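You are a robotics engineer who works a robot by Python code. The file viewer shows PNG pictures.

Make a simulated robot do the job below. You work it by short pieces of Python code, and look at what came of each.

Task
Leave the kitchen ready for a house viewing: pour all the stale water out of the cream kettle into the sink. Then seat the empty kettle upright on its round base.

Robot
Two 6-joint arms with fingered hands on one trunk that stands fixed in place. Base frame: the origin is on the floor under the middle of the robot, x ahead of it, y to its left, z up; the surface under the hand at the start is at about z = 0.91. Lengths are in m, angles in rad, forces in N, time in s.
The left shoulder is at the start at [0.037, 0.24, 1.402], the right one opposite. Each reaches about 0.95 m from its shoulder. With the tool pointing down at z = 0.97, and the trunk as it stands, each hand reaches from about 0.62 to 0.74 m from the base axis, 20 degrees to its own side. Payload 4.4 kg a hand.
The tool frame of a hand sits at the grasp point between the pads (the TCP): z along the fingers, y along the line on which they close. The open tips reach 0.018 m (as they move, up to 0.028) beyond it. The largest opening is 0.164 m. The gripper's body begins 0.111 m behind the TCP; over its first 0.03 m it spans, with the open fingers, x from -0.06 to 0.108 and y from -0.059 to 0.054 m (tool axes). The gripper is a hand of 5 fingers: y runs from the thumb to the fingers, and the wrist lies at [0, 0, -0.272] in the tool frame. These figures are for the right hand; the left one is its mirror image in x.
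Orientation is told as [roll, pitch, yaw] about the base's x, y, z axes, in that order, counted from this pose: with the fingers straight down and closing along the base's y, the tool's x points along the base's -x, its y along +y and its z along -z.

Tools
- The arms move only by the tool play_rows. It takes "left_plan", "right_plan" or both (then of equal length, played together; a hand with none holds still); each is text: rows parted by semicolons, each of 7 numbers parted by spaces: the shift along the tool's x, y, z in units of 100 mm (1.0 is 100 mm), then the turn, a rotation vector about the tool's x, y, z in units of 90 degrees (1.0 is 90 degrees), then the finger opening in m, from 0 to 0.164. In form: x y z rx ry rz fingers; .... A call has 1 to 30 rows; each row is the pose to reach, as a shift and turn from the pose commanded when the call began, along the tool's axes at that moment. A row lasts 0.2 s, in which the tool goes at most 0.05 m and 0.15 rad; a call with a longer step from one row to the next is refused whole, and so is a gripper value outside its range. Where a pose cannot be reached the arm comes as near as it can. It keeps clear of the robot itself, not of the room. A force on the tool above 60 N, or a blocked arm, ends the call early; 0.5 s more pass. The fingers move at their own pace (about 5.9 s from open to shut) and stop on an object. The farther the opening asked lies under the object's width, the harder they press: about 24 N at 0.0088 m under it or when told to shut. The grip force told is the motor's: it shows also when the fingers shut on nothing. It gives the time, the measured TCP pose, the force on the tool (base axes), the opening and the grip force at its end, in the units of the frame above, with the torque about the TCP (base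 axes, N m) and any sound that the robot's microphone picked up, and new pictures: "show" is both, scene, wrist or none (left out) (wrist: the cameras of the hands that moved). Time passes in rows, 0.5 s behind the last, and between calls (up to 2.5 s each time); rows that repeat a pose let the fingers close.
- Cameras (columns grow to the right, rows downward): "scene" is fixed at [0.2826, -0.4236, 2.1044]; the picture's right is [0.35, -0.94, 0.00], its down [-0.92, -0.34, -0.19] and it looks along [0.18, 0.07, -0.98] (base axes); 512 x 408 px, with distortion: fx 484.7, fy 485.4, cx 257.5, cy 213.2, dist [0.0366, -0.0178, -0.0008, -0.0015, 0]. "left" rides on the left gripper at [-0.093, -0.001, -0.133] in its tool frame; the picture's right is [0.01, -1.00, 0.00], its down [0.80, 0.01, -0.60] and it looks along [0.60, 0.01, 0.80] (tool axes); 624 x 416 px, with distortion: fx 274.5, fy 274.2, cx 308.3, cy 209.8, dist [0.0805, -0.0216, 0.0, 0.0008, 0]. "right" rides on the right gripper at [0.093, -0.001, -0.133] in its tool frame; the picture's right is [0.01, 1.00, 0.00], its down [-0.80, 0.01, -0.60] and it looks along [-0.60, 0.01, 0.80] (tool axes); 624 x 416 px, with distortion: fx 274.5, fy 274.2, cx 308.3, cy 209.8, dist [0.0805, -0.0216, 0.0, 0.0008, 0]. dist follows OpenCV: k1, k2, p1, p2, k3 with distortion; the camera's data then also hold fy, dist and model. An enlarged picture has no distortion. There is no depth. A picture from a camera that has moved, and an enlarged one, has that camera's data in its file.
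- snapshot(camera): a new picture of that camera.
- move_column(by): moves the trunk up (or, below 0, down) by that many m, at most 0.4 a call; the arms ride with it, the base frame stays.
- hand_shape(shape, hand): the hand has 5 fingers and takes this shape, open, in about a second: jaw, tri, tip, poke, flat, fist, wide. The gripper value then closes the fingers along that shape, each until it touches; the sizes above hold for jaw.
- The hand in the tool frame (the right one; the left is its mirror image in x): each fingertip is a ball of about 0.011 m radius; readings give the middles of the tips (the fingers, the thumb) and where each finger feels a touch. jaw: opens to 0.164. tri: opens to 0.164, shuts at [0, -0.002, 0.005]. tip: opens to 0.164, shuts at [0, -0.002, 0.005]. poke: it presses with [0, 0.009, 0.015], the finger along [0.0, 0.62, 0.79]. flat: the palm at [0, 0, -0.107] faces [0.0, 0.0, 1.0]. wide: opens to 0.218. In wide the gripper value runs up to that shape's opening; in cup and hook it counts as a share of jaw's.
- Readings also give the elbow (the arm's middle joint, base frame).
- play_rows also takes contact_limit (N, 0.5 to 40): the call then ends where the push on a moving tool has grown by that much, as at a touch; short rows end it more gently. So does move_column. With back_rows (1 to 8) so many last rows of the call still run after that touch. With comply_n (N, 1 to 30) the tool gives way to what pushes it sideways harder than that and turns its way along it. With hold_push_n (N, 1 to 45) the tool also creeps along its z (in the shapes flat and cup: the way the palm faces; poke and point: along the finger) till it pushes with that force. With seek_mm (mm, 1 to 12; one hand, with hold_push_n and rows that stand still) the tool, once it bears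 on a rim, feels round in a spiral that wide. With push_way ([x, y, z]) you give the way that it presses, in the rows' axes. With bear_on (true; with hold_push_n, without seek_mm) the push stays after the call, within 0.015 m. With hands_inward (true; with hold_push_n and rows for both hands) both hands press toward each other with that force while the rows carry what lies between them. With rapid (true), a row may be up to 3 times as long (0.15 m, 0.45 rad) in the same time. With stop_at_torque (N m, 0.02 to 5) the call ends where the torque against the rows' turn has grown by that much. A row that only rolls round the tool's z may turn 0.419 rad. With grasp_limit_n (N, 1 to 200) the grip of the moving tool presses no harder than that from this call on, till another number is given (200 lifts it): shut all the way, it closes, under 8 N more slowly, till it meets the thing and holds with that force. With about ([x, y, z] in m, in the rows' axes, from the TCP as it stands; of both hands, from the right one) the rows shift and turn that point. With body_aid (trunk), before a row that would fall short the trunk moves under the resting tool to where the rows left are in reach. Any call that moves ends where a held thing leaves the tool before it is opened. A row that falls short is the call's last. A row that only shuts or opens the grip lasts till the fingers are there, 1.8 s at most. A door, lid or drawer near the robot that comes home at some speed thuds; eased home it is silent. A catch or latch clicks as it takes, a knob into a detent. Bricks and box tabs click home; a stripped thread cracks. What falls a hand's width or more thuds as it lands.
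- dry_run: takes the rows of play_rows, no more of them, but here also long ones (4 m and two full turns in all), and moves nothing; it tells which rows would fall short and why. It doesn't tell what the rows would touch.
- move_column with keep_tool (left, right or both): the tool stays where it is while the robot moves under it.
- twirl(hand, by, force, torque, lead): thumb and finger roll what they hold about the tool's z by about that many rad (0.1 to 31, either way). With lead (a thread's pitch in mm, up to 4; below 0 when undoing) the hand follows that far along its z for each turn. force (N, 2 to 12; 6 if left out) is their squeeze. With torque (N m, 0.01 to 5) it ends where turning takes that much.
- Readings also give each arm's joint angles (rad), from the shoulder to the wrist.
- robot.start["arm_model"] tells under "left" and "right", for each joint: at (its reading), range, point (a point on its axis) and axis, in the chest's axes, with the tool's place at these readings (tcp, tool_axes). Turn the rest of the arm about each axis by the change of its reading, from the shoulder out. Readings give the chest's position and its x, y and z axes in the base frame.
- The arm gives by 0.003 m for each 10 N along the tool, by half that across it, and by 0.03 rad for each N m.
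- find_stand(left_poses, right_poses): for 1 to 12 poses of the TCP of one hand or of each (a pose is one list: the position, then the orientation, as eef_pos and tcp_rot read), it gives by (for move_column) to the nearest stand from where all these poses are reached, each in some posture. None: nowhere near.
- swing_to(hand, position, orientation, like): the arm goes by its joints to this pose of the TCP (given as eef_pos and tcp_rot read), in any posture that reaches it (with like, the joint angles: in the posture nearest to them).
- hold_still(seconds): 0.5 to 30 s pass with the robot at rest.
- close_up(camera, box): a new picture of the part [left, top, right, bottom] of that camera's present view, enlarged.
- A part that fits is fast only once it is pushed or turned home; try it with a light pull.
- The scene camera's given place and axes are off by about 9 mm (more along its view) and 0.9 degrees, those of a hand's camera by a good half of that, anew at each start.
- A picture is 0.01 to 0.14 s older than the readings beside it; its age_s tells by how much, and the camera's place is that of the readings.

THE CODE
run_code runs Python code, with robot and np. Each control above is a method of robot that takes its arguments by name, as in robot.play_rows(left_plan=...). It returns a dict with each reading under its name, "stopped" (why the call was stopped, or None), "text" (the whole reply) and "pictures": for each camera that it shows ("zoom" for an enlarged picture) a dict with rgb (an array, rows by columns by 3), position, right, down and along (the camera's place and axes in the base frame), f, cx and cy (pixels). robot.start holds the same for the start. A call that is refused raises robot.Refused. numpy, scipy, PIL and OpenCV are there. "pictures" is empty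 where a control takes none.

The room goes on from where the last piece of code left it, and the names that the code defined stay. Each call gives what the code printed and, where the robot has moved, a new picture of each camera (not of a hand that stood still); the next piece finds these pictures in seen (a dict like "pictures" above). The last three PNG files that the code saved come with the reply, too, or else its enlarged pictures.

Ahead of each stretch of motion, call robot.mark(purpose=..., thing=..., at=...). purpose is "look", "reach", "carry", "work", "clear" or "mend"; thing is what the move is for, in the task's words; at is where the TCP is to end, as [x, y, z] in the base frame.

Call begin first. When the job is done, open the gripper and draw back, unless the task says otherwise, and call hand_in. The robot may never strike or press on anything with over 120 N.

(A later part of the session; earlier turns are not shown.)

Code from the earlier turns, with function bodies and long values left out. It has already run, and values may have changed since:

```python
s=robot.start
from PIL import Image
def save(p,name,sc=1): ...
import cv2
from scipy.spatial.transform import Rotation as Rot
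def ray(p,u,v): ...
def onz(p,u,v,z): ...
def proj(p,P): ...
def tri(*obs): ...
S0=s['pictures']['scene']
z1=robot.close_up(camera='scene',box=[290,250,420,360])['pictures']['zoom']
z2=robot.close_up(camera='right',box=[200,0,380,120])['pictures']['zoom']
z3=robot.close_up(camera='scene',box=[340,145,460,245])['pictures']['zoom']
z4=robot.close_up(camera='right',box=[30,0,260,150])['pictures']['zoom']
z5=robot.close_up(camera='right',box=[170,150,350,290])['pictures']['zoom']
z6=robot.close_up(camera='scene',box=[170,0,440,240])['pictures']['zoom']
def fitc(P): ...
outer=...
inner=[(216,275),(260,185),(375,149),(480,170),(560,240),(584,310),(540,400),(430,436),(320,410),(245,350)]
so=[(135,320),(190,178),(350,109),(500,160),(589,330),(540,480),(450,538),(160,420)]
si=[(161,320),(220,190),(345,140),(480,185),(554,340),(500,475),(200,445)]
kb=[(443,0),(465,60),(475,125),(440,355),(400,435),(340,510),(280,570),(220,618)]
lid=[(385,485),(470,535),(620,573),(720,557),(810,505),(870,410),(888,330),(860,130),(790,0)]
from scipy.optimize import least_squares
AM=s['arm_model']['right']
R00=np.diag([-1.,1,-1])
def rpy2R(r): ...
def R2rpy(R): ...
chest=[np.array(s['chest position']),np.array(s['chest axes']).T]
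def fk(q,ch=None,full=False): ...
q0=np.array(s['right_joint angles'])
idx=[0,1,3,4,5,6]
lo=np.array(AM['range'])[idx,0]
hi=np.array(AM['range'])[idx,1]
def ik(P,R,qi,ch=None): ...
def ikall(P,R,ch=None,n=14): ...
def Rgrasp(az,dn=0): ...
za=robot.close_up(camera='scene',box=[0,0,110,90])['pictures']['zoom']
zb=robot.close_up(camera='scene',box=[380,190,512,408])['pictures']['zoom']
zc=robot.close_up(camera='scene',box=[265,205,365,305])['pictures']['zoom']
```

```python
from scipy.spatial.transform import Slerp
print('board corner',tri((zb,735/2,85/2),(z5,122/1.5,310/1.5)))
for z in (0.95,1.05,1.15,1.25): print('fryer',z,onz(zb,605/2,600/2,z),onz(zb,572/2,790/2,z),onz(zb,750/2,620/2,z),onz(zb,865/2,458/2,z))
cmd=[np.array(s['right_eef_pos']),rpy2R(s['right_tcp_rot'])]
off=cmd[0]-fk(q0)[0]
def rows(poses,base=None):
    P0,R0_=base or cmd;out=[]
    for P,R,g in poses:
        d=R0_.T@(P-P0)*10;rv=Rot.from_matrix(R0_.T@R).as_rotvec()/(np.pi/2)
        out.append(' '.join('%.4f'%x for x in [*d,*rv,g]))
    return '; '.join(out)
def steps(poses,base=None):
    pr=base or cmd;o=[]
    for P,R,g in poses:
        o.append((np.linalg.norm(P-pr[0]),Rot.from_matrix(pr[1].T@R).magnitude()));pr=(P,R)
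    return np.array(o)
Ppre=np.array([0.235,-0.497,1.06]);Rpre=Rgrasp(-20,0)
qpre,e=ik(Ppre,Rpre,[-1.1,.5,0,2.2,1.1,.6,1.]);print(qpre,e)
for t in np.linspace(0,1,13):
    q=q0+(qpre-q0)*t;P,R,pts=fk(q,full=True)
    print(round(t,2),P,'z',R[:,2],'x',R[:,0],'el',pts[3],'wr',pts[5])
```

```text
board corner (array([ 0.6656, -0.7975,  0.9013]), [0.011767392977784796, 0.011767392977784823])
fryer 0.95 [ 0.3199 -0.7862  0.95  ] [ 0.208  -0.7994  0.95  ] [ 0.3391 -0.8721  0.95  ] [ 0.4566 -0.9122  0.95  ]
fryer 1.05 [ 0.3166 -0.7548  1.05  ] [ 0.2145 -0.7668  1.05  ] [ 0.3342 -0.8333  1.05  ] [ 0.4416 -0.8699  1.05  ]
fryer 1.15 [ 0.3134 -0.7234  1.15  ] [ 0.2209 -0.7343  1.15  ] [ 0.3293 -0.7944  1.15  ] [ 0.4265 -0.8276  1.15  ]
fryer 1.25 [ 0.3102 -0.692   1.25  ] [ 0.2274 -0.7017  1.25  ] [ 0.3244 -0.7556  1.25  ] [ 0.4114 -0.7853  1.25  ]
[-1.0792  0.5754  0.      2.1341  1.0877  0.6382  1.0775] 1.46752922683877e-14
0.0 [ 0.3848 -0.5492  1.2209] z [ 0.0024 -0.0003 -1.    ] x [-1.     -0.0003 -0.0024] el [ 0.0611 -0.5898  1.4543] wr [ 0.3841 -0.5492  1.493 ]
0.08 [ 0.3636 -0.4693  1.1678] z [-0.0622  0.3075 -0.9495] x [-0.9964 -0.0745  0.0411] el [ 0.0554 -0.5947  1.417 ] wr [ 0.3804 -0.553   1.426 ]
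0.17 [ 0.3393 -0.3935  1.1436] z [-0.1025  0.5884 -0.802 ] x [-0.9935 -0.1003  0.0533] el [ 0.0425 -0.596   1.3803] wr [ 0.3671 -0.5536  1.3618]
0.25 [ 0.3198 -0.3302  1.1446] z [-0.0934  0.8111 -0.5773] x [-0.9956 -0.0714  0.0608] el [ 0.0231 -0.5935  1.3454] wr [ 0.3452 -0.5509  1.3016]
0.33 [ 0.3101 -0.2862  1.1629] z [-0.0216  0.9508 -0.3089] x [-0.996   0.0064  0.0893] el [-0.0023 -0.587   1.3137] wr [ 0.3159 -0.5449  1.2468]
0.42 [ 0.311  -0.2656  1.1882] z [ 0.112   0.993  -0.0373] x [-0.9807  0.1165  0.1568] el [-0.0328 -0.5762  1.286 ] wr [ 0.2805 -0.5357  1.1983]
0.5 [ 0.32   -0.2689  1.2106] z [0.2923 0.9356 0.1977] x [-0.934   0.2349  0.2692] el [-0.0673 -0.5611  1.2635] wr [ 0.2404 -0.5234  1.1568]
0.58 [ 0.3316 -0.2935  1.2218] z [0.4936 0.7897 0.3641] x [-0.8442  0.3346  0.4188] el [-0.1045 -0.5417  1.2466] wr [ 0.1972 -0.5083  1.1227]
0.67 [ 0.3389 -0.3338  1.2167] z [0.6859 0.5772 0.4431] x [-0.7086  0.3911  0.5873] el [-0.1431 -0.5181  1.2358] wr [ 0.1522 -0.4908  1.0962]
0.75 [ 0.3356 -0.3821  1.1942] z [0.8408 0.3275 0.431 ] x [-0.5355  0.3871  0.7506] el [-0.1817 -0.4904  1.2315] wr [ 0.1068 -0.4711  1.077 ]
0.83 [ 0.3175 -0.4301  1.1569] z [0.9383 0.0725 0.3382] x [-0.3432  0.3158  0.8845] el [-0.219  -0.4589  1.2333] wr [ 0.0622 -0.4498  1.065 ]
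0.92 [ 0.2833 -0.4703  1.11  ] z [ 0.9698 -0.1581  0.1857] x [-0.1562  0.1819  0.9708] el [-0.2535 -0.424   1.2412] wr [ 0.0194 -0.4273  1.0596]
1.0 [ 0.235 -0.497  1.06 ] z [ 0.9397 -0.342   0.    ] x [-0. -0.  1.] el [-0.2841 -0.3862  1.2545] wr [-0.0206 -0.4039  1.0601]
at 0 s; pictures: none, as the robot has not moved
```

```python
from scipy.optimize import minimize
KC=np.array([0.338,-0.66])
def handpts(g):
    h=g/2+0.012
    return np.array([[.043,h,.007,.013],[-.043,h,.007,.013],[0,h,.007,.013],[0,-h,.003,.014],[.043,(h+.06)/2,-.04,.016],[-.043,(h+.06)/2,-.04,.016],[0,-(h+.06)/2,-.04,.018],[0,0,-.13,.075],[.093,0,-.133,.03],[0,0,-.21,.055],[0,0,-.272,.07]])
def clear(P,R,g):
    H=handpts(g);W=P+H[:,:3]@R.T
    dr=np.linalg.norm(W[:,:2]-KC,axis=1)-.08;dz=W[:,2]-1.15
    d1=np.where((dr>0)&(dz>0),np.hypot(dr,dz),np.maximum(dr,dz))
    e=np.maximum(np.abs(W-[.337,-.56,1.01])-[.015,.05,.11],0);d2=np.linalg.norm(e,axis=1)
    return np.minimum(d1,d2)-H[:,3]
def qpath(c,t):
    c=c.reshape(2,6);q=q0+(qpre-q0)*t
    q[idx]+=c[0]*np.sin(np.pi*t)+c[1]*np.sin(2*np.pi*t);return q
T=np.linspace(0,1,17)
def res(c):
    Q=[qpath(c,t) for t in T];F=[fk(q) for q in Q];r=[]
    for i in range(1,len(T)):
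        r+=list((F[i][0]-F[i-1][0])*6);r+=list(Rot.from_matrix(F[i-1][1].T@F[i][1]).as_rotvec());r+=list((Q[i]-Q[i-1])*.6)
        r+=list(np.maximum(0.045-clear(F[i][0]+off,F[i][1],.164-.1*T[i]),0)*30)
        r+=list(np.maximum(lo+.06-Q[i][idx],0)*5)+list(np.maximum(Q[i][idx]-hi+.1,0)*5)
    return np.array(r)
sol=least_squares(res,np.zeros(12),max_nfev=25)
TT=np.linspace(0,1,200);F=[fk(qpath(sol.x,t)) for t in TT]
L=np.r_[0,np.cumsum([max(np.linalg.norm(F[i][0]-F[i-1][0])/.05,Rot.from_matrix(F[i-1][1].T@F[i][1]).magnitude()/.15) for i in range(1,200)])]
print(L[-1])
n=28;u=np.arange(1,n+1)/n;u=u-0.15*np.sin(2*np.pi*u)/(2*np.pi)
path1=[]
for k,t in enumerate(np.interp(u*L[-1],L,TT)):
    q=qpath(sol.x,t);P,R=fk(q);g=max(.164-(.164-.05)*(k+1)/24,.05)
    path1.append((P+off*(1-t),R,g))
    if k%2: print(k,path1[-1][0],R[:,2],q,clear(*path1[-1]).min().round(3))
print(steps(path1).max(0))
print(robot.dry_run(right_plan=rows(path1))['text'])
```

```text
23.144409140865772
1 [ 0.3899 -0.4914  1.2231] [ 0.0191  0.1826 -0.983 ] [ 0.0088  1.8926  0.      1.7927 -1.0784  1.4511  1.871 ] 0.041
3 [ 0.3878 -0.4329  1.2163] [ 0.0259  0.3596 -0.9327] [-0.1123  1.9805  0.      1.836  -0.8287  1.2713  1.9113] 0.052
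5 [ 0.3831 -0.3828  1.1981] [ 0.0418  0.5318 -0.8458] [-0.2328  1.994   0.      1.8824 -0.6238  1.1183  1.9104] 0.06
7 [ 0.3745 -0.3428  1.1752] [ 0.0867  0.6868 -0.7217] [-0.3565  1.9426  0.      1.9326 -0.449   0.9839  1.8735] 0.088
9 [ 0.3625 -0.3139  1.1524] [ 0.177   0.8031 -0.5688] [-0.4842  1.8354  0.      1.9861 -0.2941  0.8644  1.8053] 0.065
11 [ 0.3485 -0.2971  1.1327] [ 0.3169  0.8564 -0.4075] [-0.6135  1.6824  0.      2.0409 -0.1527  0.7598  1.7119] 0.047
13 [ 0.3336 -0.2931  1.1171] [ 0.4918  0.8299 -0.2631] [-0.7392  1.4974  0.      2.0937 -0.0194  0.6716  1.6011] 0.05
15 [ 0.3186 -0.3015  1.1056] [ 0.6715  0.7246 -0.1546] [-0.8548  1.2973  0.      2.1405  0.1114  0.6025  1.4828] 0.071
17 [ 0.3035 -0.3205  1.0974] [ 0.8244  0.5595 -0.0853] [-0.9539  1.0996  0.      2.1772  0.2456  0.5545  1.3673] 0.094
19 [ 0.2883 -0.3478  1.0913] [ 0.9307  0.363  -0.0454] [-1.0304  0.9211  0.      2.1999  0.3894  0.5297  1.2644] 0.08
21 [ 0.2737 -0.381   1.0862] [ 0.9865  0.1622 -0.0212] [-1.0795  0.7767  0.      2.2056  0.5478  0.5291  1.1826] 0.069
23 [ 0.2605 -0.418   1.0805] [ 0.9997 -0.0237 -0.0043] [-1.0995  0.6755  0.      2.1936  0.7207  0.5514  1.1271] 0.058
25 [ 0.2486 -0.4572  1.0724] [ 0.9818 -0.1898  0.005 ] [-1.0957  0.614   0.      2.1675  0.9028  0.5907  1.0955] 0.062
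27 [ 0.235 -0.497  1.06 ] [ 0.9397 -0.342   0.    ] [-1.0792  0.5754  0.      2.1341  1.0877  0.6382  1.0775] 0.071
[0.0317 0.1424]
right hand would fall short: row 9, 10, 11, 12, 13, 14, 15, 16, 17, 18, 19, 20, 21, 22, 23, 24, 25, 26, 27, 28 (row 9: the arm can't take that pose from this posture; short by 0.02 m and 0.14 rad; another posture of the arm reaches the last pose; with body_aid the robot looks for a place from which the rows are in reach)
right fingertips at the last pose, as now bent (base frame): [[0.204, -0.585, 1.105], [0.204, -0.585, 1.076], [0.204, -0.585, 1.048], [0.204, -0.585, 1.019], [0.266, -0.406, 1.062]]
at 0 s; pictures: scene
```

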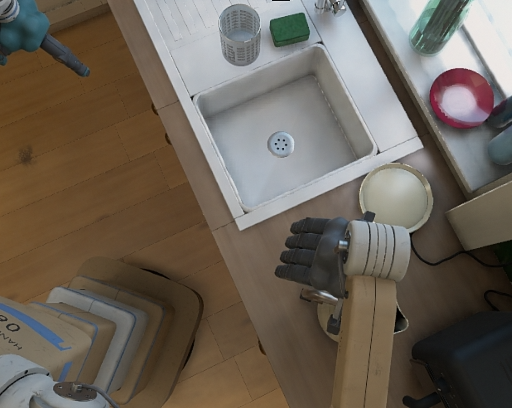

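```python
def jac(q,ch=None):
    P,R=fk(q,ch);J=[]
    for i in idx:
        qq=q.copy();qq[i]+=1e-5;p,r=fk(qq,ch)
        J.append(np.r_[(p-P),Rot.from_matrix(r@R.T).as_rotvec()]/1e-5)
    return np.array(J).T
for t in np.linspace(0,1,13):
    print(round(t,2),round(np.linalg.det(jac(qpath(sol.x,t))),4),round(np.linalg.det(jac(q0+(qpre-q0)*t)),4))
for q in ([-0.8013,0.7351,0,1.9115,1.0827,0.547,1.2204],[-0.9738,1.1065,0,2.1643,1.5847,0.7722,0.9508],[0.2458,-0.2407,0,1.4668,1.7346,0.334,-0.4121]):
    print(np.linalg.det(jac(np.array(q))))
```

```text
0.0 0.0076 0.0076
0.08 0.0021 0.0109
0.17 -0.0015 0.0137
0.25 -0.0019 0.0161
0.33 0.0003 0.0179
0.42 0.0034 0.0191
0.5 0.0061 0.0198
0.58 0.0076 0.0199
0.67 0.0083 0.0194
0.75 0.0089 0.0184
0.83 0.0099 0.0171
0.92 0.0115 0.0154
1.0 0.0135 0.0135
0.015794285969467504
0.010970066016629202
0.014072339889351153
at 0 s; pictures: none, as the robot has not moved
```

```python
def jacA(q,ch=None):
    R=np.eye(3);t=np.zeros(3);A=[];Pn=[]
    for i in idx:
        p=np.array(AM['point'][i]);a=np.array(AM['axis'][i])
        Pn.append(R@p+t);A.append(R@a)
        Ri=cv2.Rodrigues(a*(q[i]-AM['at'][i]))[0]
        t=t+R@(p-Ri@p);R=R@Ri
    P=R@np.array(AM['tcp'])+t;A=np.array(A)
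    return np.c_[np.cross(A,P-np.array(Pn)),A].T
def det(q): return np.linalg.det(jacA(q))
def res2(c):
    return np.r_[res(c),[max(min(0.0076+0.03*t,0.0125)-det(qpath(c,t)),0)*300 for t in T]]
sol=least_squares(res2,np.zeros(12),max_nfev=25)
F=[fk(qpath(sol.x,t)) for t in TT]
L=np.r_[0,np.cumsum([max(np.linalg.norm(F[i][0]-F[i-1][0])/.05,Rot.from_matrix(F[i-1][1].T@F[i][1]).magnitude()/.15) for i in range(1,200)])]
print(L[-1])
n=29;u=np.arange(1,n+1)/n;u=u-0.15*np.sin(2*np.pi*u)/(2*np.pi)
path1=[]
for k,t in enumerate(np.interp(u*L[-1],L,TT)):
    q=qpath(sol.x,t);P,R=fk(q);g=max(.164-(.164-.05)*(k+1)/24,.05)
    path1.append((P+off*(1-t),R,g))
    if k%2==0: print(k,path1[-1][0],R[:,2],q,clear(*path1[-1]).min().round(3),det(q).round(4))
print(steps(path1).max(0))
print(robot.dry_run(right_plan=rows(path1))['text'])
```

```text
25.774123408344824
0 [ 0.4027 -0.523   1.2065] [ 0.0356  0.1051 -0.9938] [ 0.1322  1.7039  0.      1.7615 -1.3198  1.6082  1.7811] 0.03 0.0084
2 [ 0.4178 -0.4596  1.1975] [ 0.0926  0.3196 -0.943 ] [ 0.1135  1.6545  0.      1.7878 -1.1726  1.4829  1.7623] 0.055 0.0099
4 [ 0.4268 -0.3961  1.1998] [ 0.1338  0.5309 -0.8368] [ 0.0847  1.6017  0.      1.818  -1.0125  1.3553  1.7336] 0.088 0.0112
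6 [ 0.4268 -0.3368  1.2103] [ 0.1571  0.7234 -0.6723] [ 0.0343  1.5441  0.      1.8555 -0.8313  1.2286  1.684 ] 0.123 0.0121
8 [ 0.4139 -0.2879  1.2226] [ 0.1668  0.8749 -0.4547] [-0.0563  1.4805  0.      1.9046 -0.6212  1.1141  1.596 ] 0.124 0.0125
10 [ 0.3844 -0.2561  1.2291] [ 0.1848  0.9617 -0.2021] [-0.2098  1.4111  0.      1.9688 -0.3807  1.0339  1.45  ] 0.078 0.0125
12 [ 0.3421 -0.2458  1.2304] [0.2571 0.9648 0.054 ] [-0.4288  1.3367  0.      2.0436 -0.1246  1.0071  1.2486] 0.038 0.0124
14 [ 0.3047 -0.259   1.2331] [0.4151 0.8719 0.2596] [-0.6676  1.2567  0.      2.113   0.1169  1.0194  1.043 ] 0.068 0.0124
16 [ 0.2839 -0.2921  1.2323] [0.6156 0.6978 0.3662] [-0.8671  1.1694  0.      2.1621  0.3247  1.0313  0.8918] 0.11 0.0127
18 [ 0.274  -0.3371  1.2209] [0.7918 0.4784 0.3797] [-1.0052  1.0729  0.      2.1885  0.5019  1.0166  0.8143] 0.119 0.0131
20 [ 0.267  -0.3856  1.198 ] [0.9092 0.2493 0.3334] [-1.0834  0.968   0.      2.195   0.6555  0.9688  0.8055] 0.097 0.0137
22 [ 0.2594 -0.4292  1.1669] [0.9652 0.0418 0.2583] [-1.1135  0.861   0.      2.1872  0.7878  0.8954  0.8478] 0.053 0.0142
24 [ 0.2511 -0.4625  1.1319] [ 0.9768 -0.1254  0.1734] [-1.1134  0.7589  0.      2.1716  0.9005  0.81    0.9177] 0.053 0.0143
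26 [ 0.2429 -0.4847  1.0959] [ 0.9641 -0.251   0.0868] [-1.0987  0.6643  0.      2.1531  0.9984  0.7231  0.997 ] 0.068 0.0141
28 [ 0.235 -0.497  1.06 ] [ 0.9397 -0.342   0.    ] [-1.0792  0.5754  0.      2.1341  1.0877  0.6382  1.0775] 0.071 0.0135
[0.0335 0.1531]
right hand would fall short: row 27 (row 27: joint 1 at its end (1 is at the shoulder); short by 0.019 m and 5.794 rad; another posture of the arm reaches the last pose; with body_aid the robot looks for a place from which the rows are in reach)
right fingertips at the last pose, as now bent (base frame): [[0.204, -0.585, 1.105], [0.204, -0.585, 1.076], [0.204, -0.585, 1.048], [0.204, -0.585, 1.019], [0.266, -0.406, 1.062]]
at 0 s; pictures: scene
```

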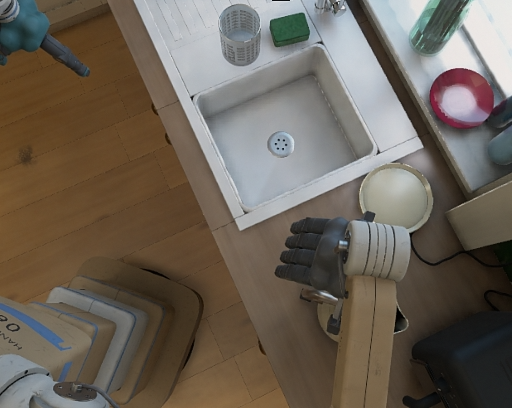

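```python
def rows(poses,base=None):
    P0,R0_=base or cmd;out=[];prev=np.zeros(3)
    for P,R,g in poses:
        d=R0_.T@(P-P0)*10;rv=Rot.from_matrix(R0_.T@R).as_rotvec();a=np.linalg.norm(rv)
        if a>1:
            alt=rv*(a-2*np.pi)/a
            if np.linalg.norm(alt-prev)<np.linalg.norm(rv-prev): rv=alt
        prev=rv
        out.append(' '.join('%.4f'%x for x in [*d,*(rv/(np.pi/2)),g]))
    return '; '.join(out)
Ppre=np.array([0.25,-0.50,1.05]);Rpre=Rgrasp(-20,0)
qpre,e=ik(Ppre,Rpre,qpre);print(qpre)
def res2(c):
    Q=[qpath(c,t) for t in T];F=[fk(q) for q in Q];r=[]
    for i in range(1,len(T)):
        r+=list((F[i][0]-F[i-1][0])*9);r+=list(Rot.from_matrix(F[i-1][1].T@F[i][1]).as_rotvec());r+=list((Q[i]-Q[i-1])*.5)
        r+=list(np.maximum(0.045-clear(F[i][0]+off,F[i][1],.164-.1*T[i]),0)*30)
        r+=[max(-1.06-Q[i][0],0)*10,max(min(0.0076+0.01*T[i],0.009)-det(Q[i]),0)*300]
    return np.array(r)
sol=least_squares(res2,np.zeros(12),max_nfev=30)
F=[fk(qpath(sol.x,t)) for t in TT]
L=np.r_[0,np.cumsum([max(np.linalg.norm(F[i][0]-F[i-1][0])/.045,Rot.from_matrix(F[i-1][1].T@F[i][1]).magnitude()/.15) for i in range(1,200)])]
print(L[-1])
n=29;u=np.arange(1,n+1)/n;u=u-0.15*np.sin(2*np.pi*u)/(2*np.pi)
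path1=[]
for k,t in enumerate(np.interp(u*L[-1],L,TT)):
    q=qpath(sol.x,t);P,R=fk(q);g=max(.164-(.164-.05)*(k+1)/24,.05)
    path1.append((P+off*(1-t),R,g))
    if k%2==0: print(k,path1[-1][0],R[:,2],q,clear(*path1[-1]).min().round(3),det(q).round(4))
print(steps(path1).max(0))
print(robot.dry_run(right_plan=rows(path1))['text'])
```

```text
[-1.0255  0.5629  0.      2.1029  1.0978  0.6122  1.0612]
25.286663526028402
0 [ 0.4017 -0.5254  1.2033] [ 0.0371  0.0927 -0.995 ] [ 0.1127  1.7175  0.      1.7691 -1.3226  1.5879  1.7543] 0.028 0.0079
2 [ 0.4149 -0.465   1.1854] [ 0.1014  0.2906 -0.9515] [ 0.0532  1.6931  0.      1.8118 -1.1784  1.4162  1.681 ] 0.051 0.0083
4 [ 0.423  -0.4028  1.1756] [ 0.1619  0.4937 -0.8544] [-0.019   1.658   0.      1.8595 -1.0208  1.234   1.6008] 0.083 0.0086
6 [ 0.4249 -0.3458  1.1711] [ 0.2259  0.6768 -0.7006] [-0.1119  1.603   0.      1.9133 -0.8497  1.0478  1.5134] 0.092 0.0088
8 [ 0.4195 -0.3035  1.166 ] [ 0.3057  0.8035 -0.5107] [-0.2297  1.5198  0.      1.9713 -0.673   0.8756  1.4238] 0.079 0.0089
10 [ 0.4064 -0.2805  1.1557] [ 0.409   0.8521 -0.3264] [-0.3673  1.4087  0.      2.0287 -0.5023  0.737   1.3394] 0.05 0.009
12 [ 0.3865 -0.2738  1.1408] [ 0.5319  0.8278 -0.1783] [-0.5147  1.2776  0.      2.0813 -0.3417  0.6383  1.2651] 0.037 0.0089
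14 [ 0.3618 -0.279   1.1253] [ 0.6626  0.7453 -0.0743] [-0.6624  1.1356  0.      2.1265 -0.1876  0.576   1.2019] 0.068 0.0089
16 [ 0.3357 -0.2937  1.1127] [ 0.7868  0.6171 -0.0098] [-0.8007  0.9925  0.      2.1621 -0.0335  0.5433  1.1499] 0.087 0.009
18 [ 0.311  -0.317   1.1037] [0.8897 0.4558 0.0249] [-0.9192  0.859   0.      2.1856  0.1268  0.5335  1.1095] 0.1 0.0093
20 [ 0.2897 -0.3479  1.0971] [0.9601 0.2767 0.0405] [-1.0077  0.7457  0.      2.1949  0.2984  0.5395  1.081 ] 0.085 0.0097
22 [ 0.2731 -0.3842  1.0903] [0.9942 0.0974 0.0453] [-1.0591  0.6608  0.      2.189   0.4836  0.5547  1.0639] 0.066 0.0104
24 [ 0.2617 -0.4232  1.0811] [ 0.9968 -0.0679  0.0421] [-1.0731  0.6065  0.      2.169   0.6814  0.5737  1.0569] 0.054 0.0114
26 [ 0.255  -0.4623  1.0679] [ 0.9765 -0.2135  0.0287] [-1.0573  0.5776  0.      2.1386  0.8877  0.5932  1.0572] 0.056 0.0125
28 [ 0.25 -0.5   1.05] [ 0.9397 -0.342   0.    ] [-1.0255  0.5629  0.      2.1029  1.0978  0.6122  1.0612] 0.057 0.0138
[0.0322 0.1504]
every row is in reach
right fingertips at the last pose, as now bent (base frame): [[0.219, -0.588, 1.095], [0.219, -0.588, 1.066], [0.219, -0.588, 1.038], [0.219, -0.588, 1.009], [0.281, -0.409, 1.052]]
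at 0 s; pictures: scene
```

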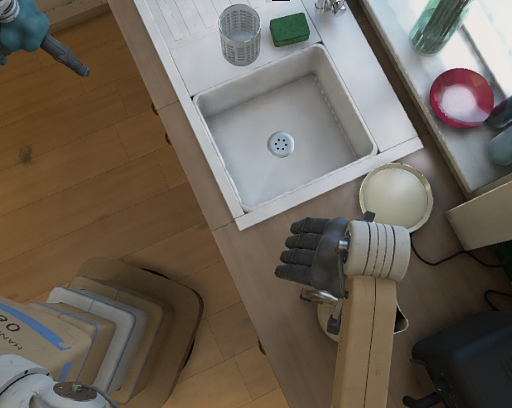

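```python
n=30;u=np.arange(1,n+1)/n;u=u-0.12*np.sin(2*np.pi*u)/(2*np.pi)
path1=[]
for k,t in enumerate(np.interp(u*L[-1],L,TT)):
    q=qpath(sol.x,t);P,R=fk(q);g=max(.164-(.164-.06)*(k+1)/20,.06)
    path1.append((P+off*(1-t),R,g))
print(steps(path1).max(0))
log=[]
def play(poses,**kw):
    global cmd
    kw.setdefault('show','none')
    r=robot.play_rows(right_plan=rows(poses),**kw)
    if r['stopped'] is None: cmd=[poses[-1][0].copy(),poses[-1][1].copy()]
    else: cmd=[np.array(r['right_eef_pos']),rpy2R(r['right_tcp_rot'])]
    log.append(r)
    print('\n'.join(l for l in r['text'].split('\n') if not l.startswith('left')))
    print('stopped',r['stopped'],'cmd',cmd[0],'rot err',Rot.from_matrix(rpy2R(r['right_tcp_rot'])@cmd[1].T).as_rotvec())
    return r
robot.mark(purpose='reach',thing='cream kettle',at=[0.337,-0.532,1.03])
r=play(path1[:23])
```

```text
[0.0321 0.1415]
time_s: 5.9
right_eef_pos: [0.2753, -0.363, 1.097]
right_tcp_rot: [1.651, 0.94, -1.331]
right_ft_force: [0.1, 0.2, 0.0]
right_wrist_torque: [-0.02, 0.01, -0.02]
right_finger_gap: 0.0591
right_grip_force: 0.1
right_shape: jaw
right_fingertips: [[0.0429, 0.0414, 0.0073], [0.0146, 0.0411, 0.007], [-0.0143, 0.0413, 0.0069], [-0.0441, 0.0407, 0.0063], [-0.0002, -0.0438, 0.0031]]
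right_joint angles: [-1.065, 0.682, 0.0, 2.21, 0.384, 0.559, 1.072]
right_elbow: [-0.2707, -0.4189, 1.2679]
right joints allow a turn about the tool's z of: [1.92, -4.014]
trunk travel left (down, up): [-0.646, 0.096]
chest position: [0.0047, -0.0015, 1.393]
chest axes: [[1.0, 0.0, -0.0054], [0.0, 1.0, 0.0012], [0.0054, -0.0012, 1.0]]
stopped None cmd [ 0.28   -0.3673  1.0936] rot err [ 0.004  -0.0025 -0.0036]
at 6 s; pictures: scene, right
```

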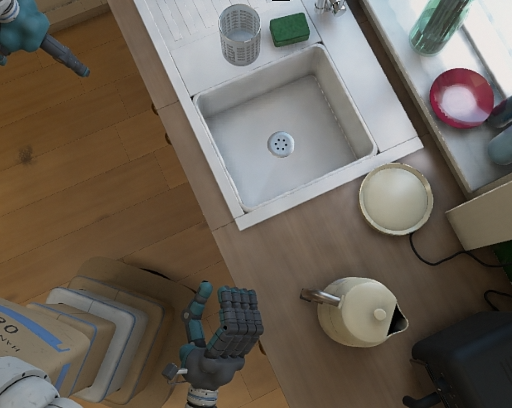

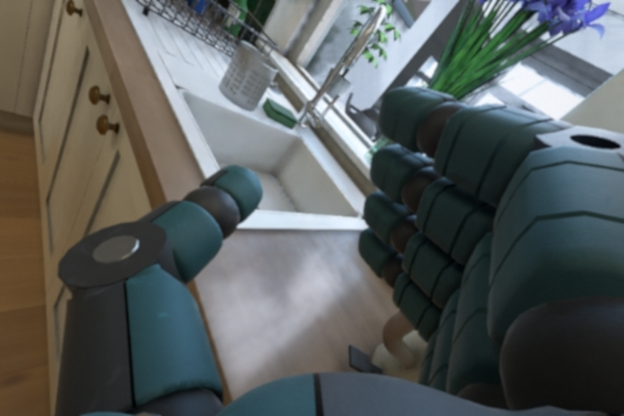

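```python
cmd=[np.array(r['right_eef_pos']),rpy2R(r['right_tcp_rot'])]
S1=seen['scene'];R1=seen['right']
zk=robot.close_up(camera='scene',box=[292,265,417,365])['pictures']['zoom']
zh=robot.close_up(camera='scene',box=[150,270,300,400])['pictures']['zoom']
zt=robot.close_up(camera='right',box=[170,0,470,200])['pictures']['zoom']
zs=robot.close_up(camera='right',box=[330,290,460,380])['pictures']['zoom']
save(zk,'a.png',2);save(zh,'b.png',2)
Image.fromarray(np.vstack([zt['rgb'],zs['rgb']])).save('c.png');print(zt['rgb'].shape)
```

```text
(414, 624, 3)
at 6 s; pictures: a.png, b.png, c.png
```

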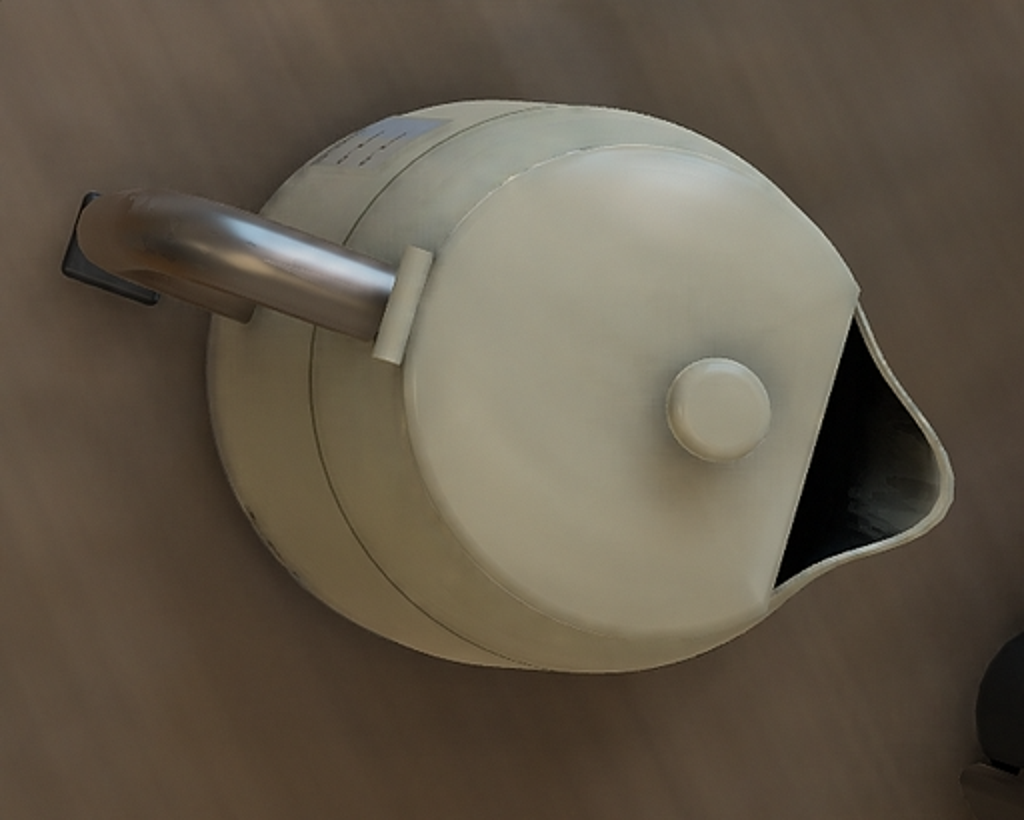

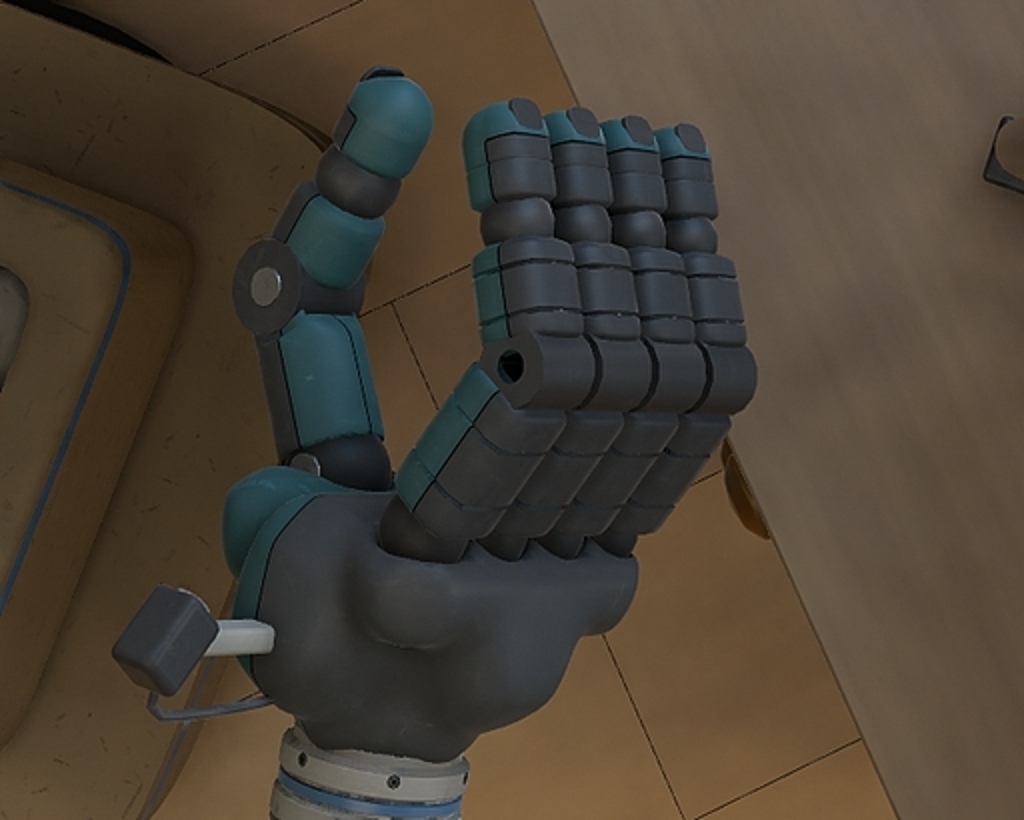

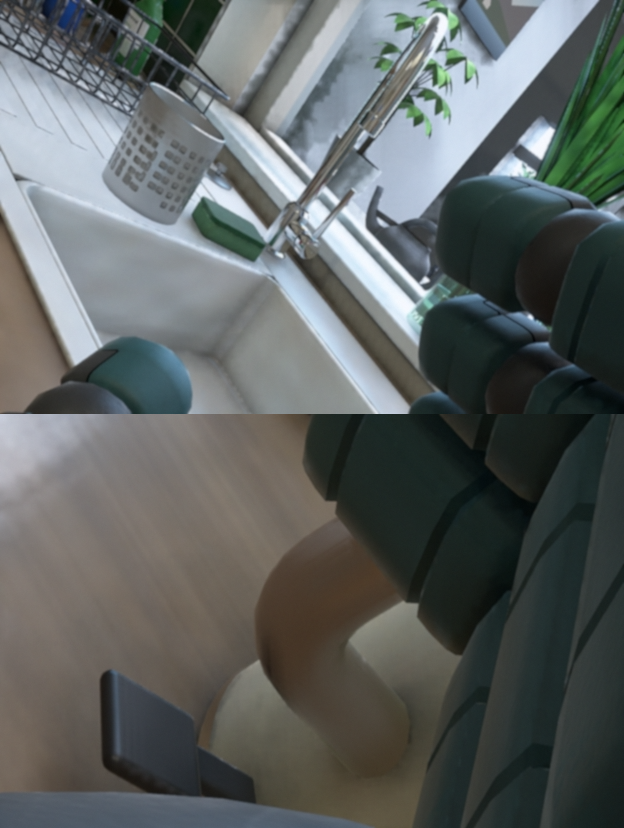

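```python
zq=robot.close_up(camera='right',box=[180,150,390,290])['pictures']['zoom']
save(zq,'a.png',2);save(zs,'b.png',2);save(zt,'c.png',2)
print('switch',tri((z2,672/1.5,104/1.5),(zs,103,765-414)),tri((zk,63/2,271/2),(zs,103,765-414)))
print('hinge',tri((zk,211,125.5),(z2,293/1.5,416/1.5)),tri((zk,193.5,180),(z2,271/1.5,184/1.5)))
print('knob',tri((zk,360,205),(z4,403/1.5,265/1.5)))
P1,Rr1=cmd
tips=np.array(r['right_fingertips'])
print('tips in zh',proj(zh,P1+tips@Rr1.T)*2)
print('tips in R1',proj(R1,P1+tips@Rr1.T))
def ontool(p,u,v,x,P,R):
    o,d=ray(p,u,v);o=R.T@(o-P);d=R.T@d;return o+d*(x-o[0])/d[0]
for nm,uv,x in [('tip',(503,140),.043),('pip',(511,366),.057),('mcp',(420,525),.043),('ttip',(390,118),0),('tpip',(266,287),.015),('tmcp',(305,468),.015)]:
    print(nm,ontool(zh,uv[0]/2,uv[1]/2,x,P1,Rr1))
print('pip hand cam',ontool(R1,595,142,.057,P1,Rr1),ontool(R1,116,250,.015,P1,Rr1))
```

```text
switch (array([ 0.3195, -0.5272,  0.9469]), [0.00040512352803965884, 0.000405123528039635]) (array([ 0.3306, -0.518 ,  0.9457]), [0.013984201746231597, 0.01398420174623155])
hinge (array([ 0.376 , -0.6032,  1.0016]), [0.008986414499207698, 0.00898641449920782]) (array([ 0.354 , -0.6374,  0.7915]), [0.010905678867511242, 0.010905678867511304])
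knob (array([ 0.3402, -0.645 ,  1.1793]), [0.011529381651135569, 0.011529381651135574])
tips in zh [[550.6018 188.6074]
 [606.8489 196.9526]
 [663.0119 204.6999]
 [716.0665 213.436 ]
 [435.1623 170.1564]]
tips in R1 [[388.1575 127.2069]
 [378.0884 175.6656]
 [370.8264 215.0375]
 [363.8274 248.7925]
 [233.7141 198.676 ]]
tip [0.043  0.0193 0.0187]
pip [ 0.057   0.0504 -0.045 ]
mcp [ 0.043   0.0151 -0.0994]
ttip [ 0.     -0.0679  0.0168]
tpip [ 0.015  -0.0948 -0.0457]
tmcp [ 0.015  -0.0617 -0.0985]
pip hand cam [ 0.057   0.0919 -0.0452] [ 0.015  -0.0737 -0.0548]
at 6 s; pictures: a.png, b.png, c.png
```

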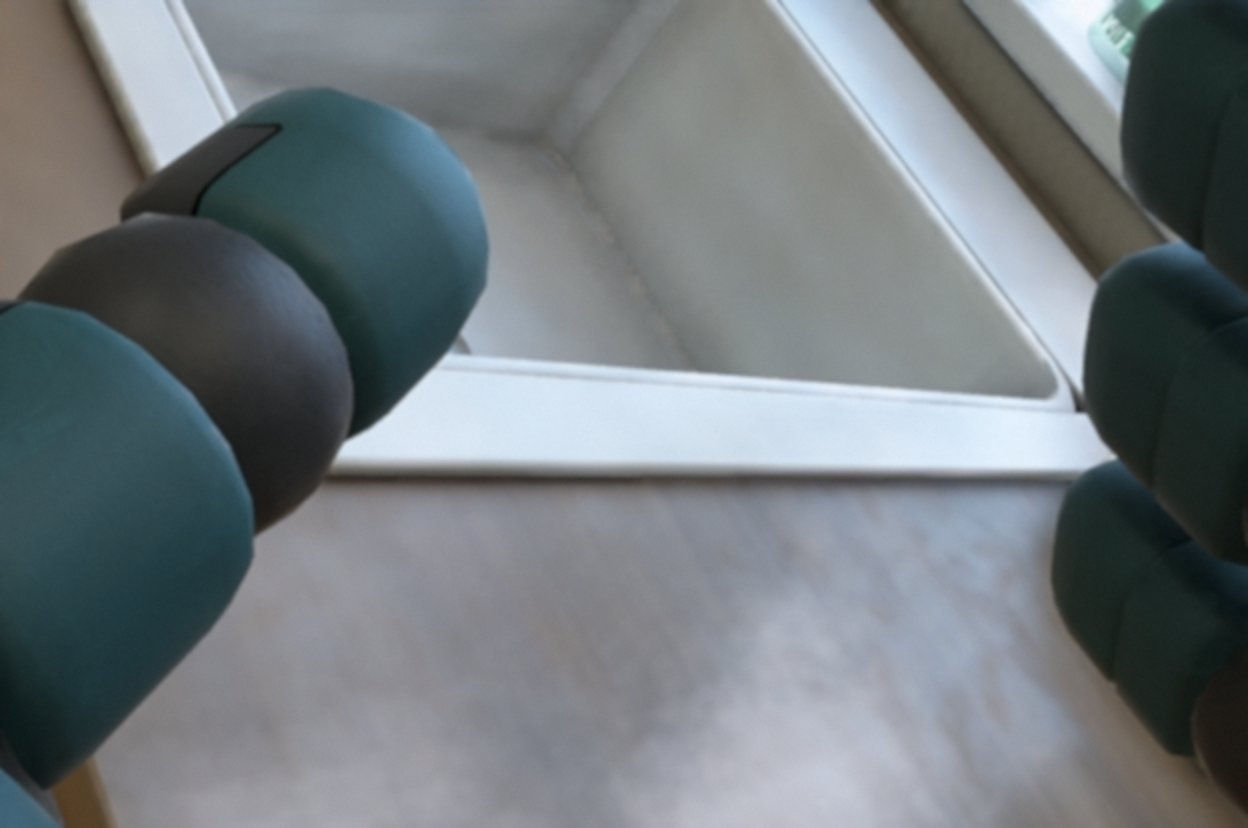

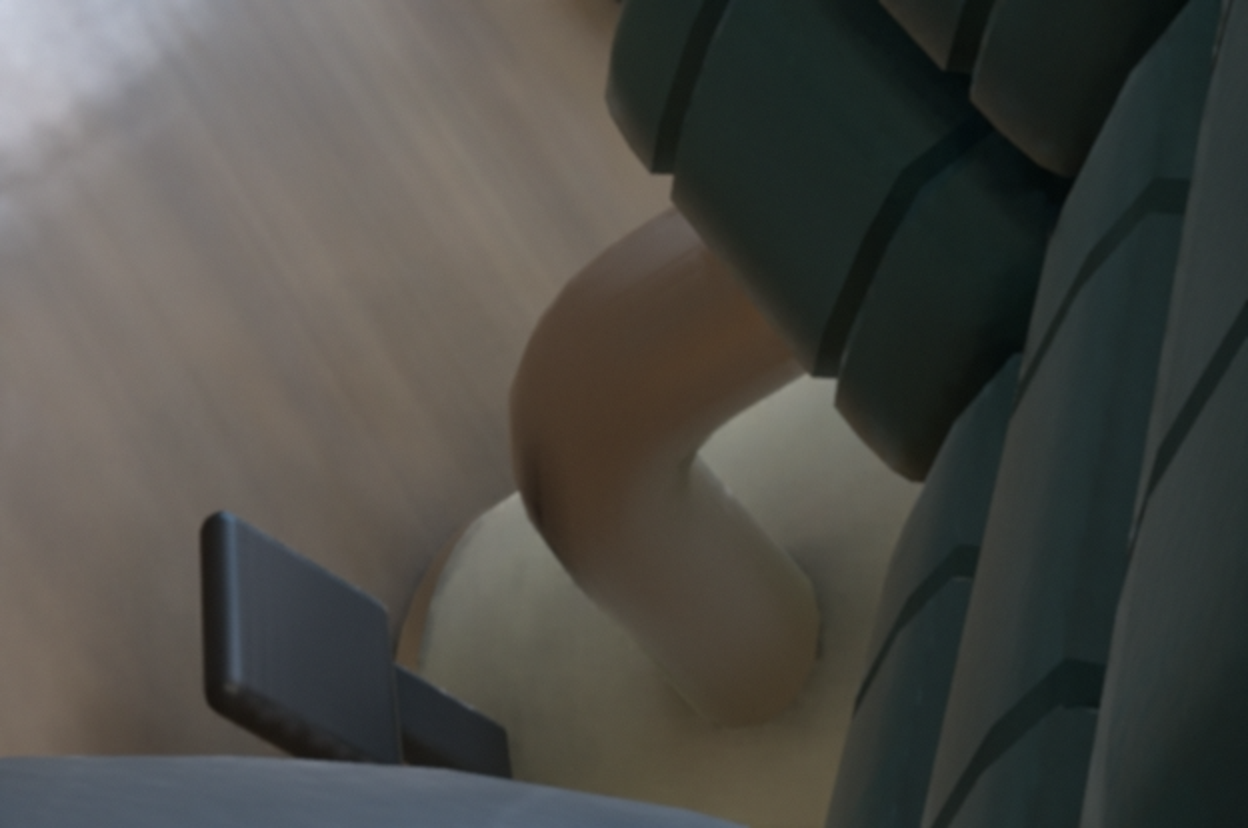

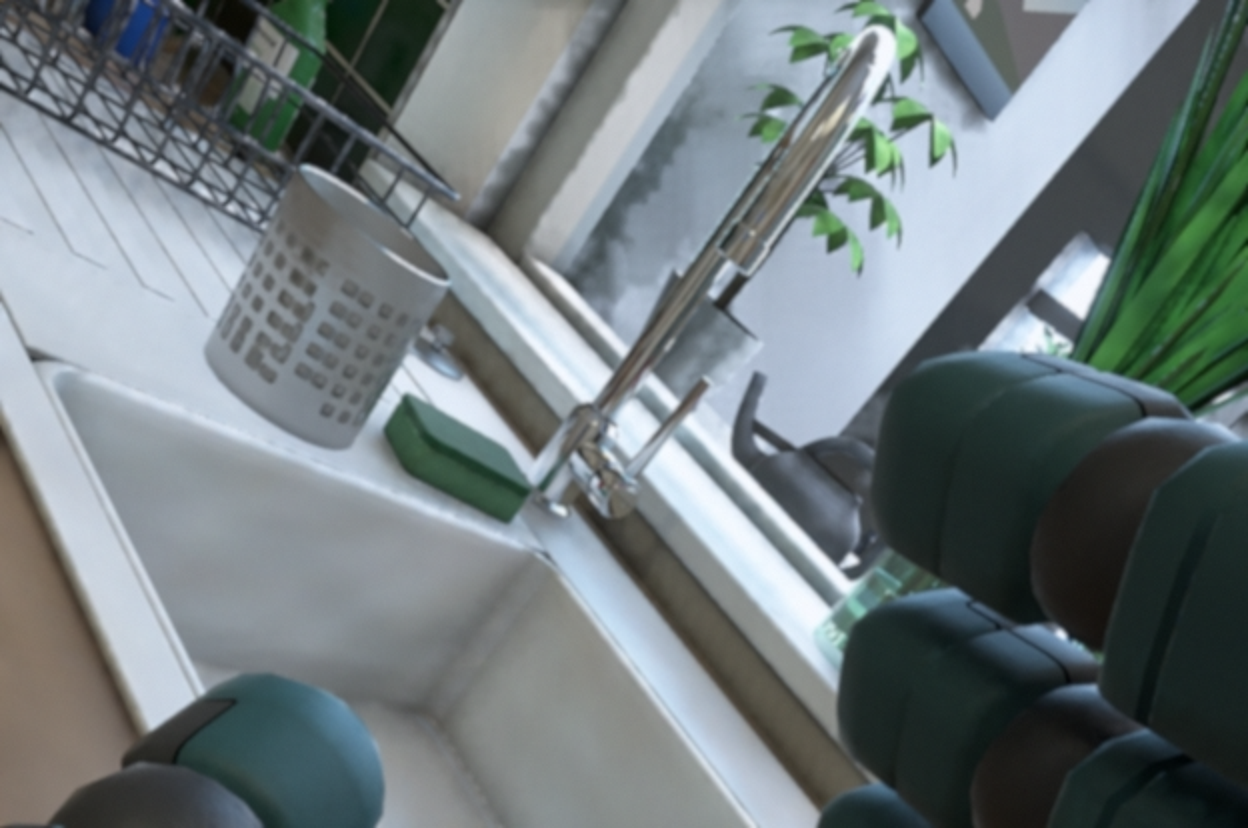

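```python
print('lower junction',tri((z2,452/1.5,185/1.5),(zs,760/2,650/2)))
Pp=np.array([0.25,-0.508,1.04]);Rp=Rgrasp(-17,0)
rest=path1[23:];d0=cmd[0]-path1[22][0];d1=Pp-rest[-1][0];dr=Rot.from_matrix(Rp@rest[-1][1].T).as_rotvec()
key=[(cmd[0],cmd[1])]
for k,(P,R,g) in enumerate(rest):
    t=(k+1)/len(rest);key.append((P+d0*(1-t)+d1*t,Rot.from_rotvec(dr*t).as_matrix()@R))
def resample(key,n,g,ease=0.5):
    tk=np.linspace(0,1,len(key));sl=Slerp(tk,Rot.from_matrix([k[1] for k in key]));Pk=np.array([k[0] for k in key])
    u=np.arange(1,n+1)/n;u=np.clip(u-ease*np.sin(2*np.pi*u)/(2*np.pi),0,1)
    return [(np.array([np.interp(t,tk,Pk[:,i]) for i in range(3)]),sl(t).as_matrix(),g) for t in u]
p=resample(key,10,0.05,0.35);print(steps(p).max(0))
d=robot.dry_run(right_plan=rows(p))['text'];print(d)
if 'every row' in d: r=play(p)
```

```text
lower junction (array([ 0.3318, -0.5764,  0.9885]), [0.00033689753261468495, 0.00033689753261457653])
[0.0213 0.1038]
every row is in reach
right fingertips at the last pose, as now bent (base frame): [[0.244, -0.552, 1.082], [0.244, -0.552, 1.053], [0.244, -0.552, 1.025], [0.244, -0.552, 0.996], [0.265, -0.469, 1.039]]
time_s: 8.3
right_eef_pos: [0.2491, -0.5098, 1.0396]
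right_tcp_rot: [1.731, 1.566, -1.7]
right_ft_force: [-0.2, -0.4, 0.3]
right_wrist_torque: [-0.03, -0.02, -0.02]
right_finger_gap: 0.0504
right_grip_force: 0.1
right_shape: jaw
right_fingertips: [[0.0426, 0.0364, 0.0063], [0.014, 0.0361, 0.0058], [-0.014, 0.0357, 0.0064], [-0.0431, 0.0363, 0.0054], [0.0003, -0.0396, 0.0028]]
right_joint angles: [-1.028, 0.627, 0.0, 2.033, 0.995, 0.654, 1.211]
right_elbow: [-0.2688, -0.4062, 1.2488]
right joints allow a turn about the tool's z of: [1.745, -4.189]
trunk travel left (down, up): [-0.646, 0.096]
chest position: [0.0052, -0.0016, 1.3929]
chest axes: [[1.0, 0.0, -0.0054], [0.0, 1.0, 0.0017], [0.0054, -0.0017, 1.0]]
stopped None cmd [ 0.25  -0.508  1.04 ] rot err [-0.0048  0.0006  0.0073]
at 8 s; pictures: scene, right
```

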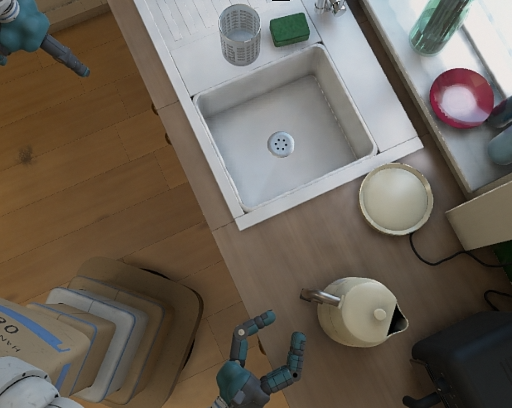

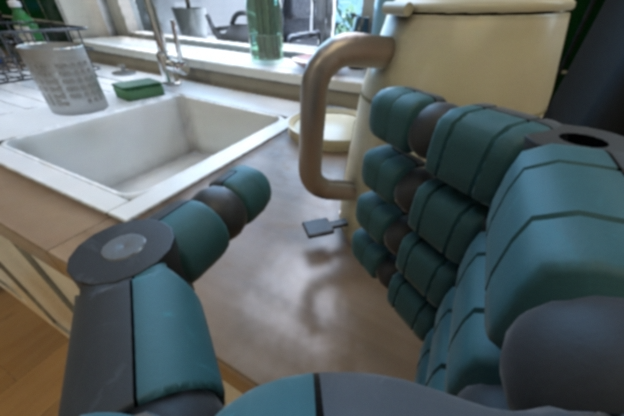

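```python
S2=seen['scene'];R2=seen['right'];r2=r
y1=robot.close_up(camera='right',box=[270,0,450,120])['pictures']['zoom']
y2=robot.close_up(camera='right',box=[240,125,420,245])['pictures']['zoom']
y3=robot.close_up(camera='scene',box=[205,270,375,405])['pictures']['zoom']
save(y1,'a.png',2);save(y2,'b.png',2);save(y3,'c.png',2)
```

```text
at 8 s; pictures: a.png, b.png, c.png
```

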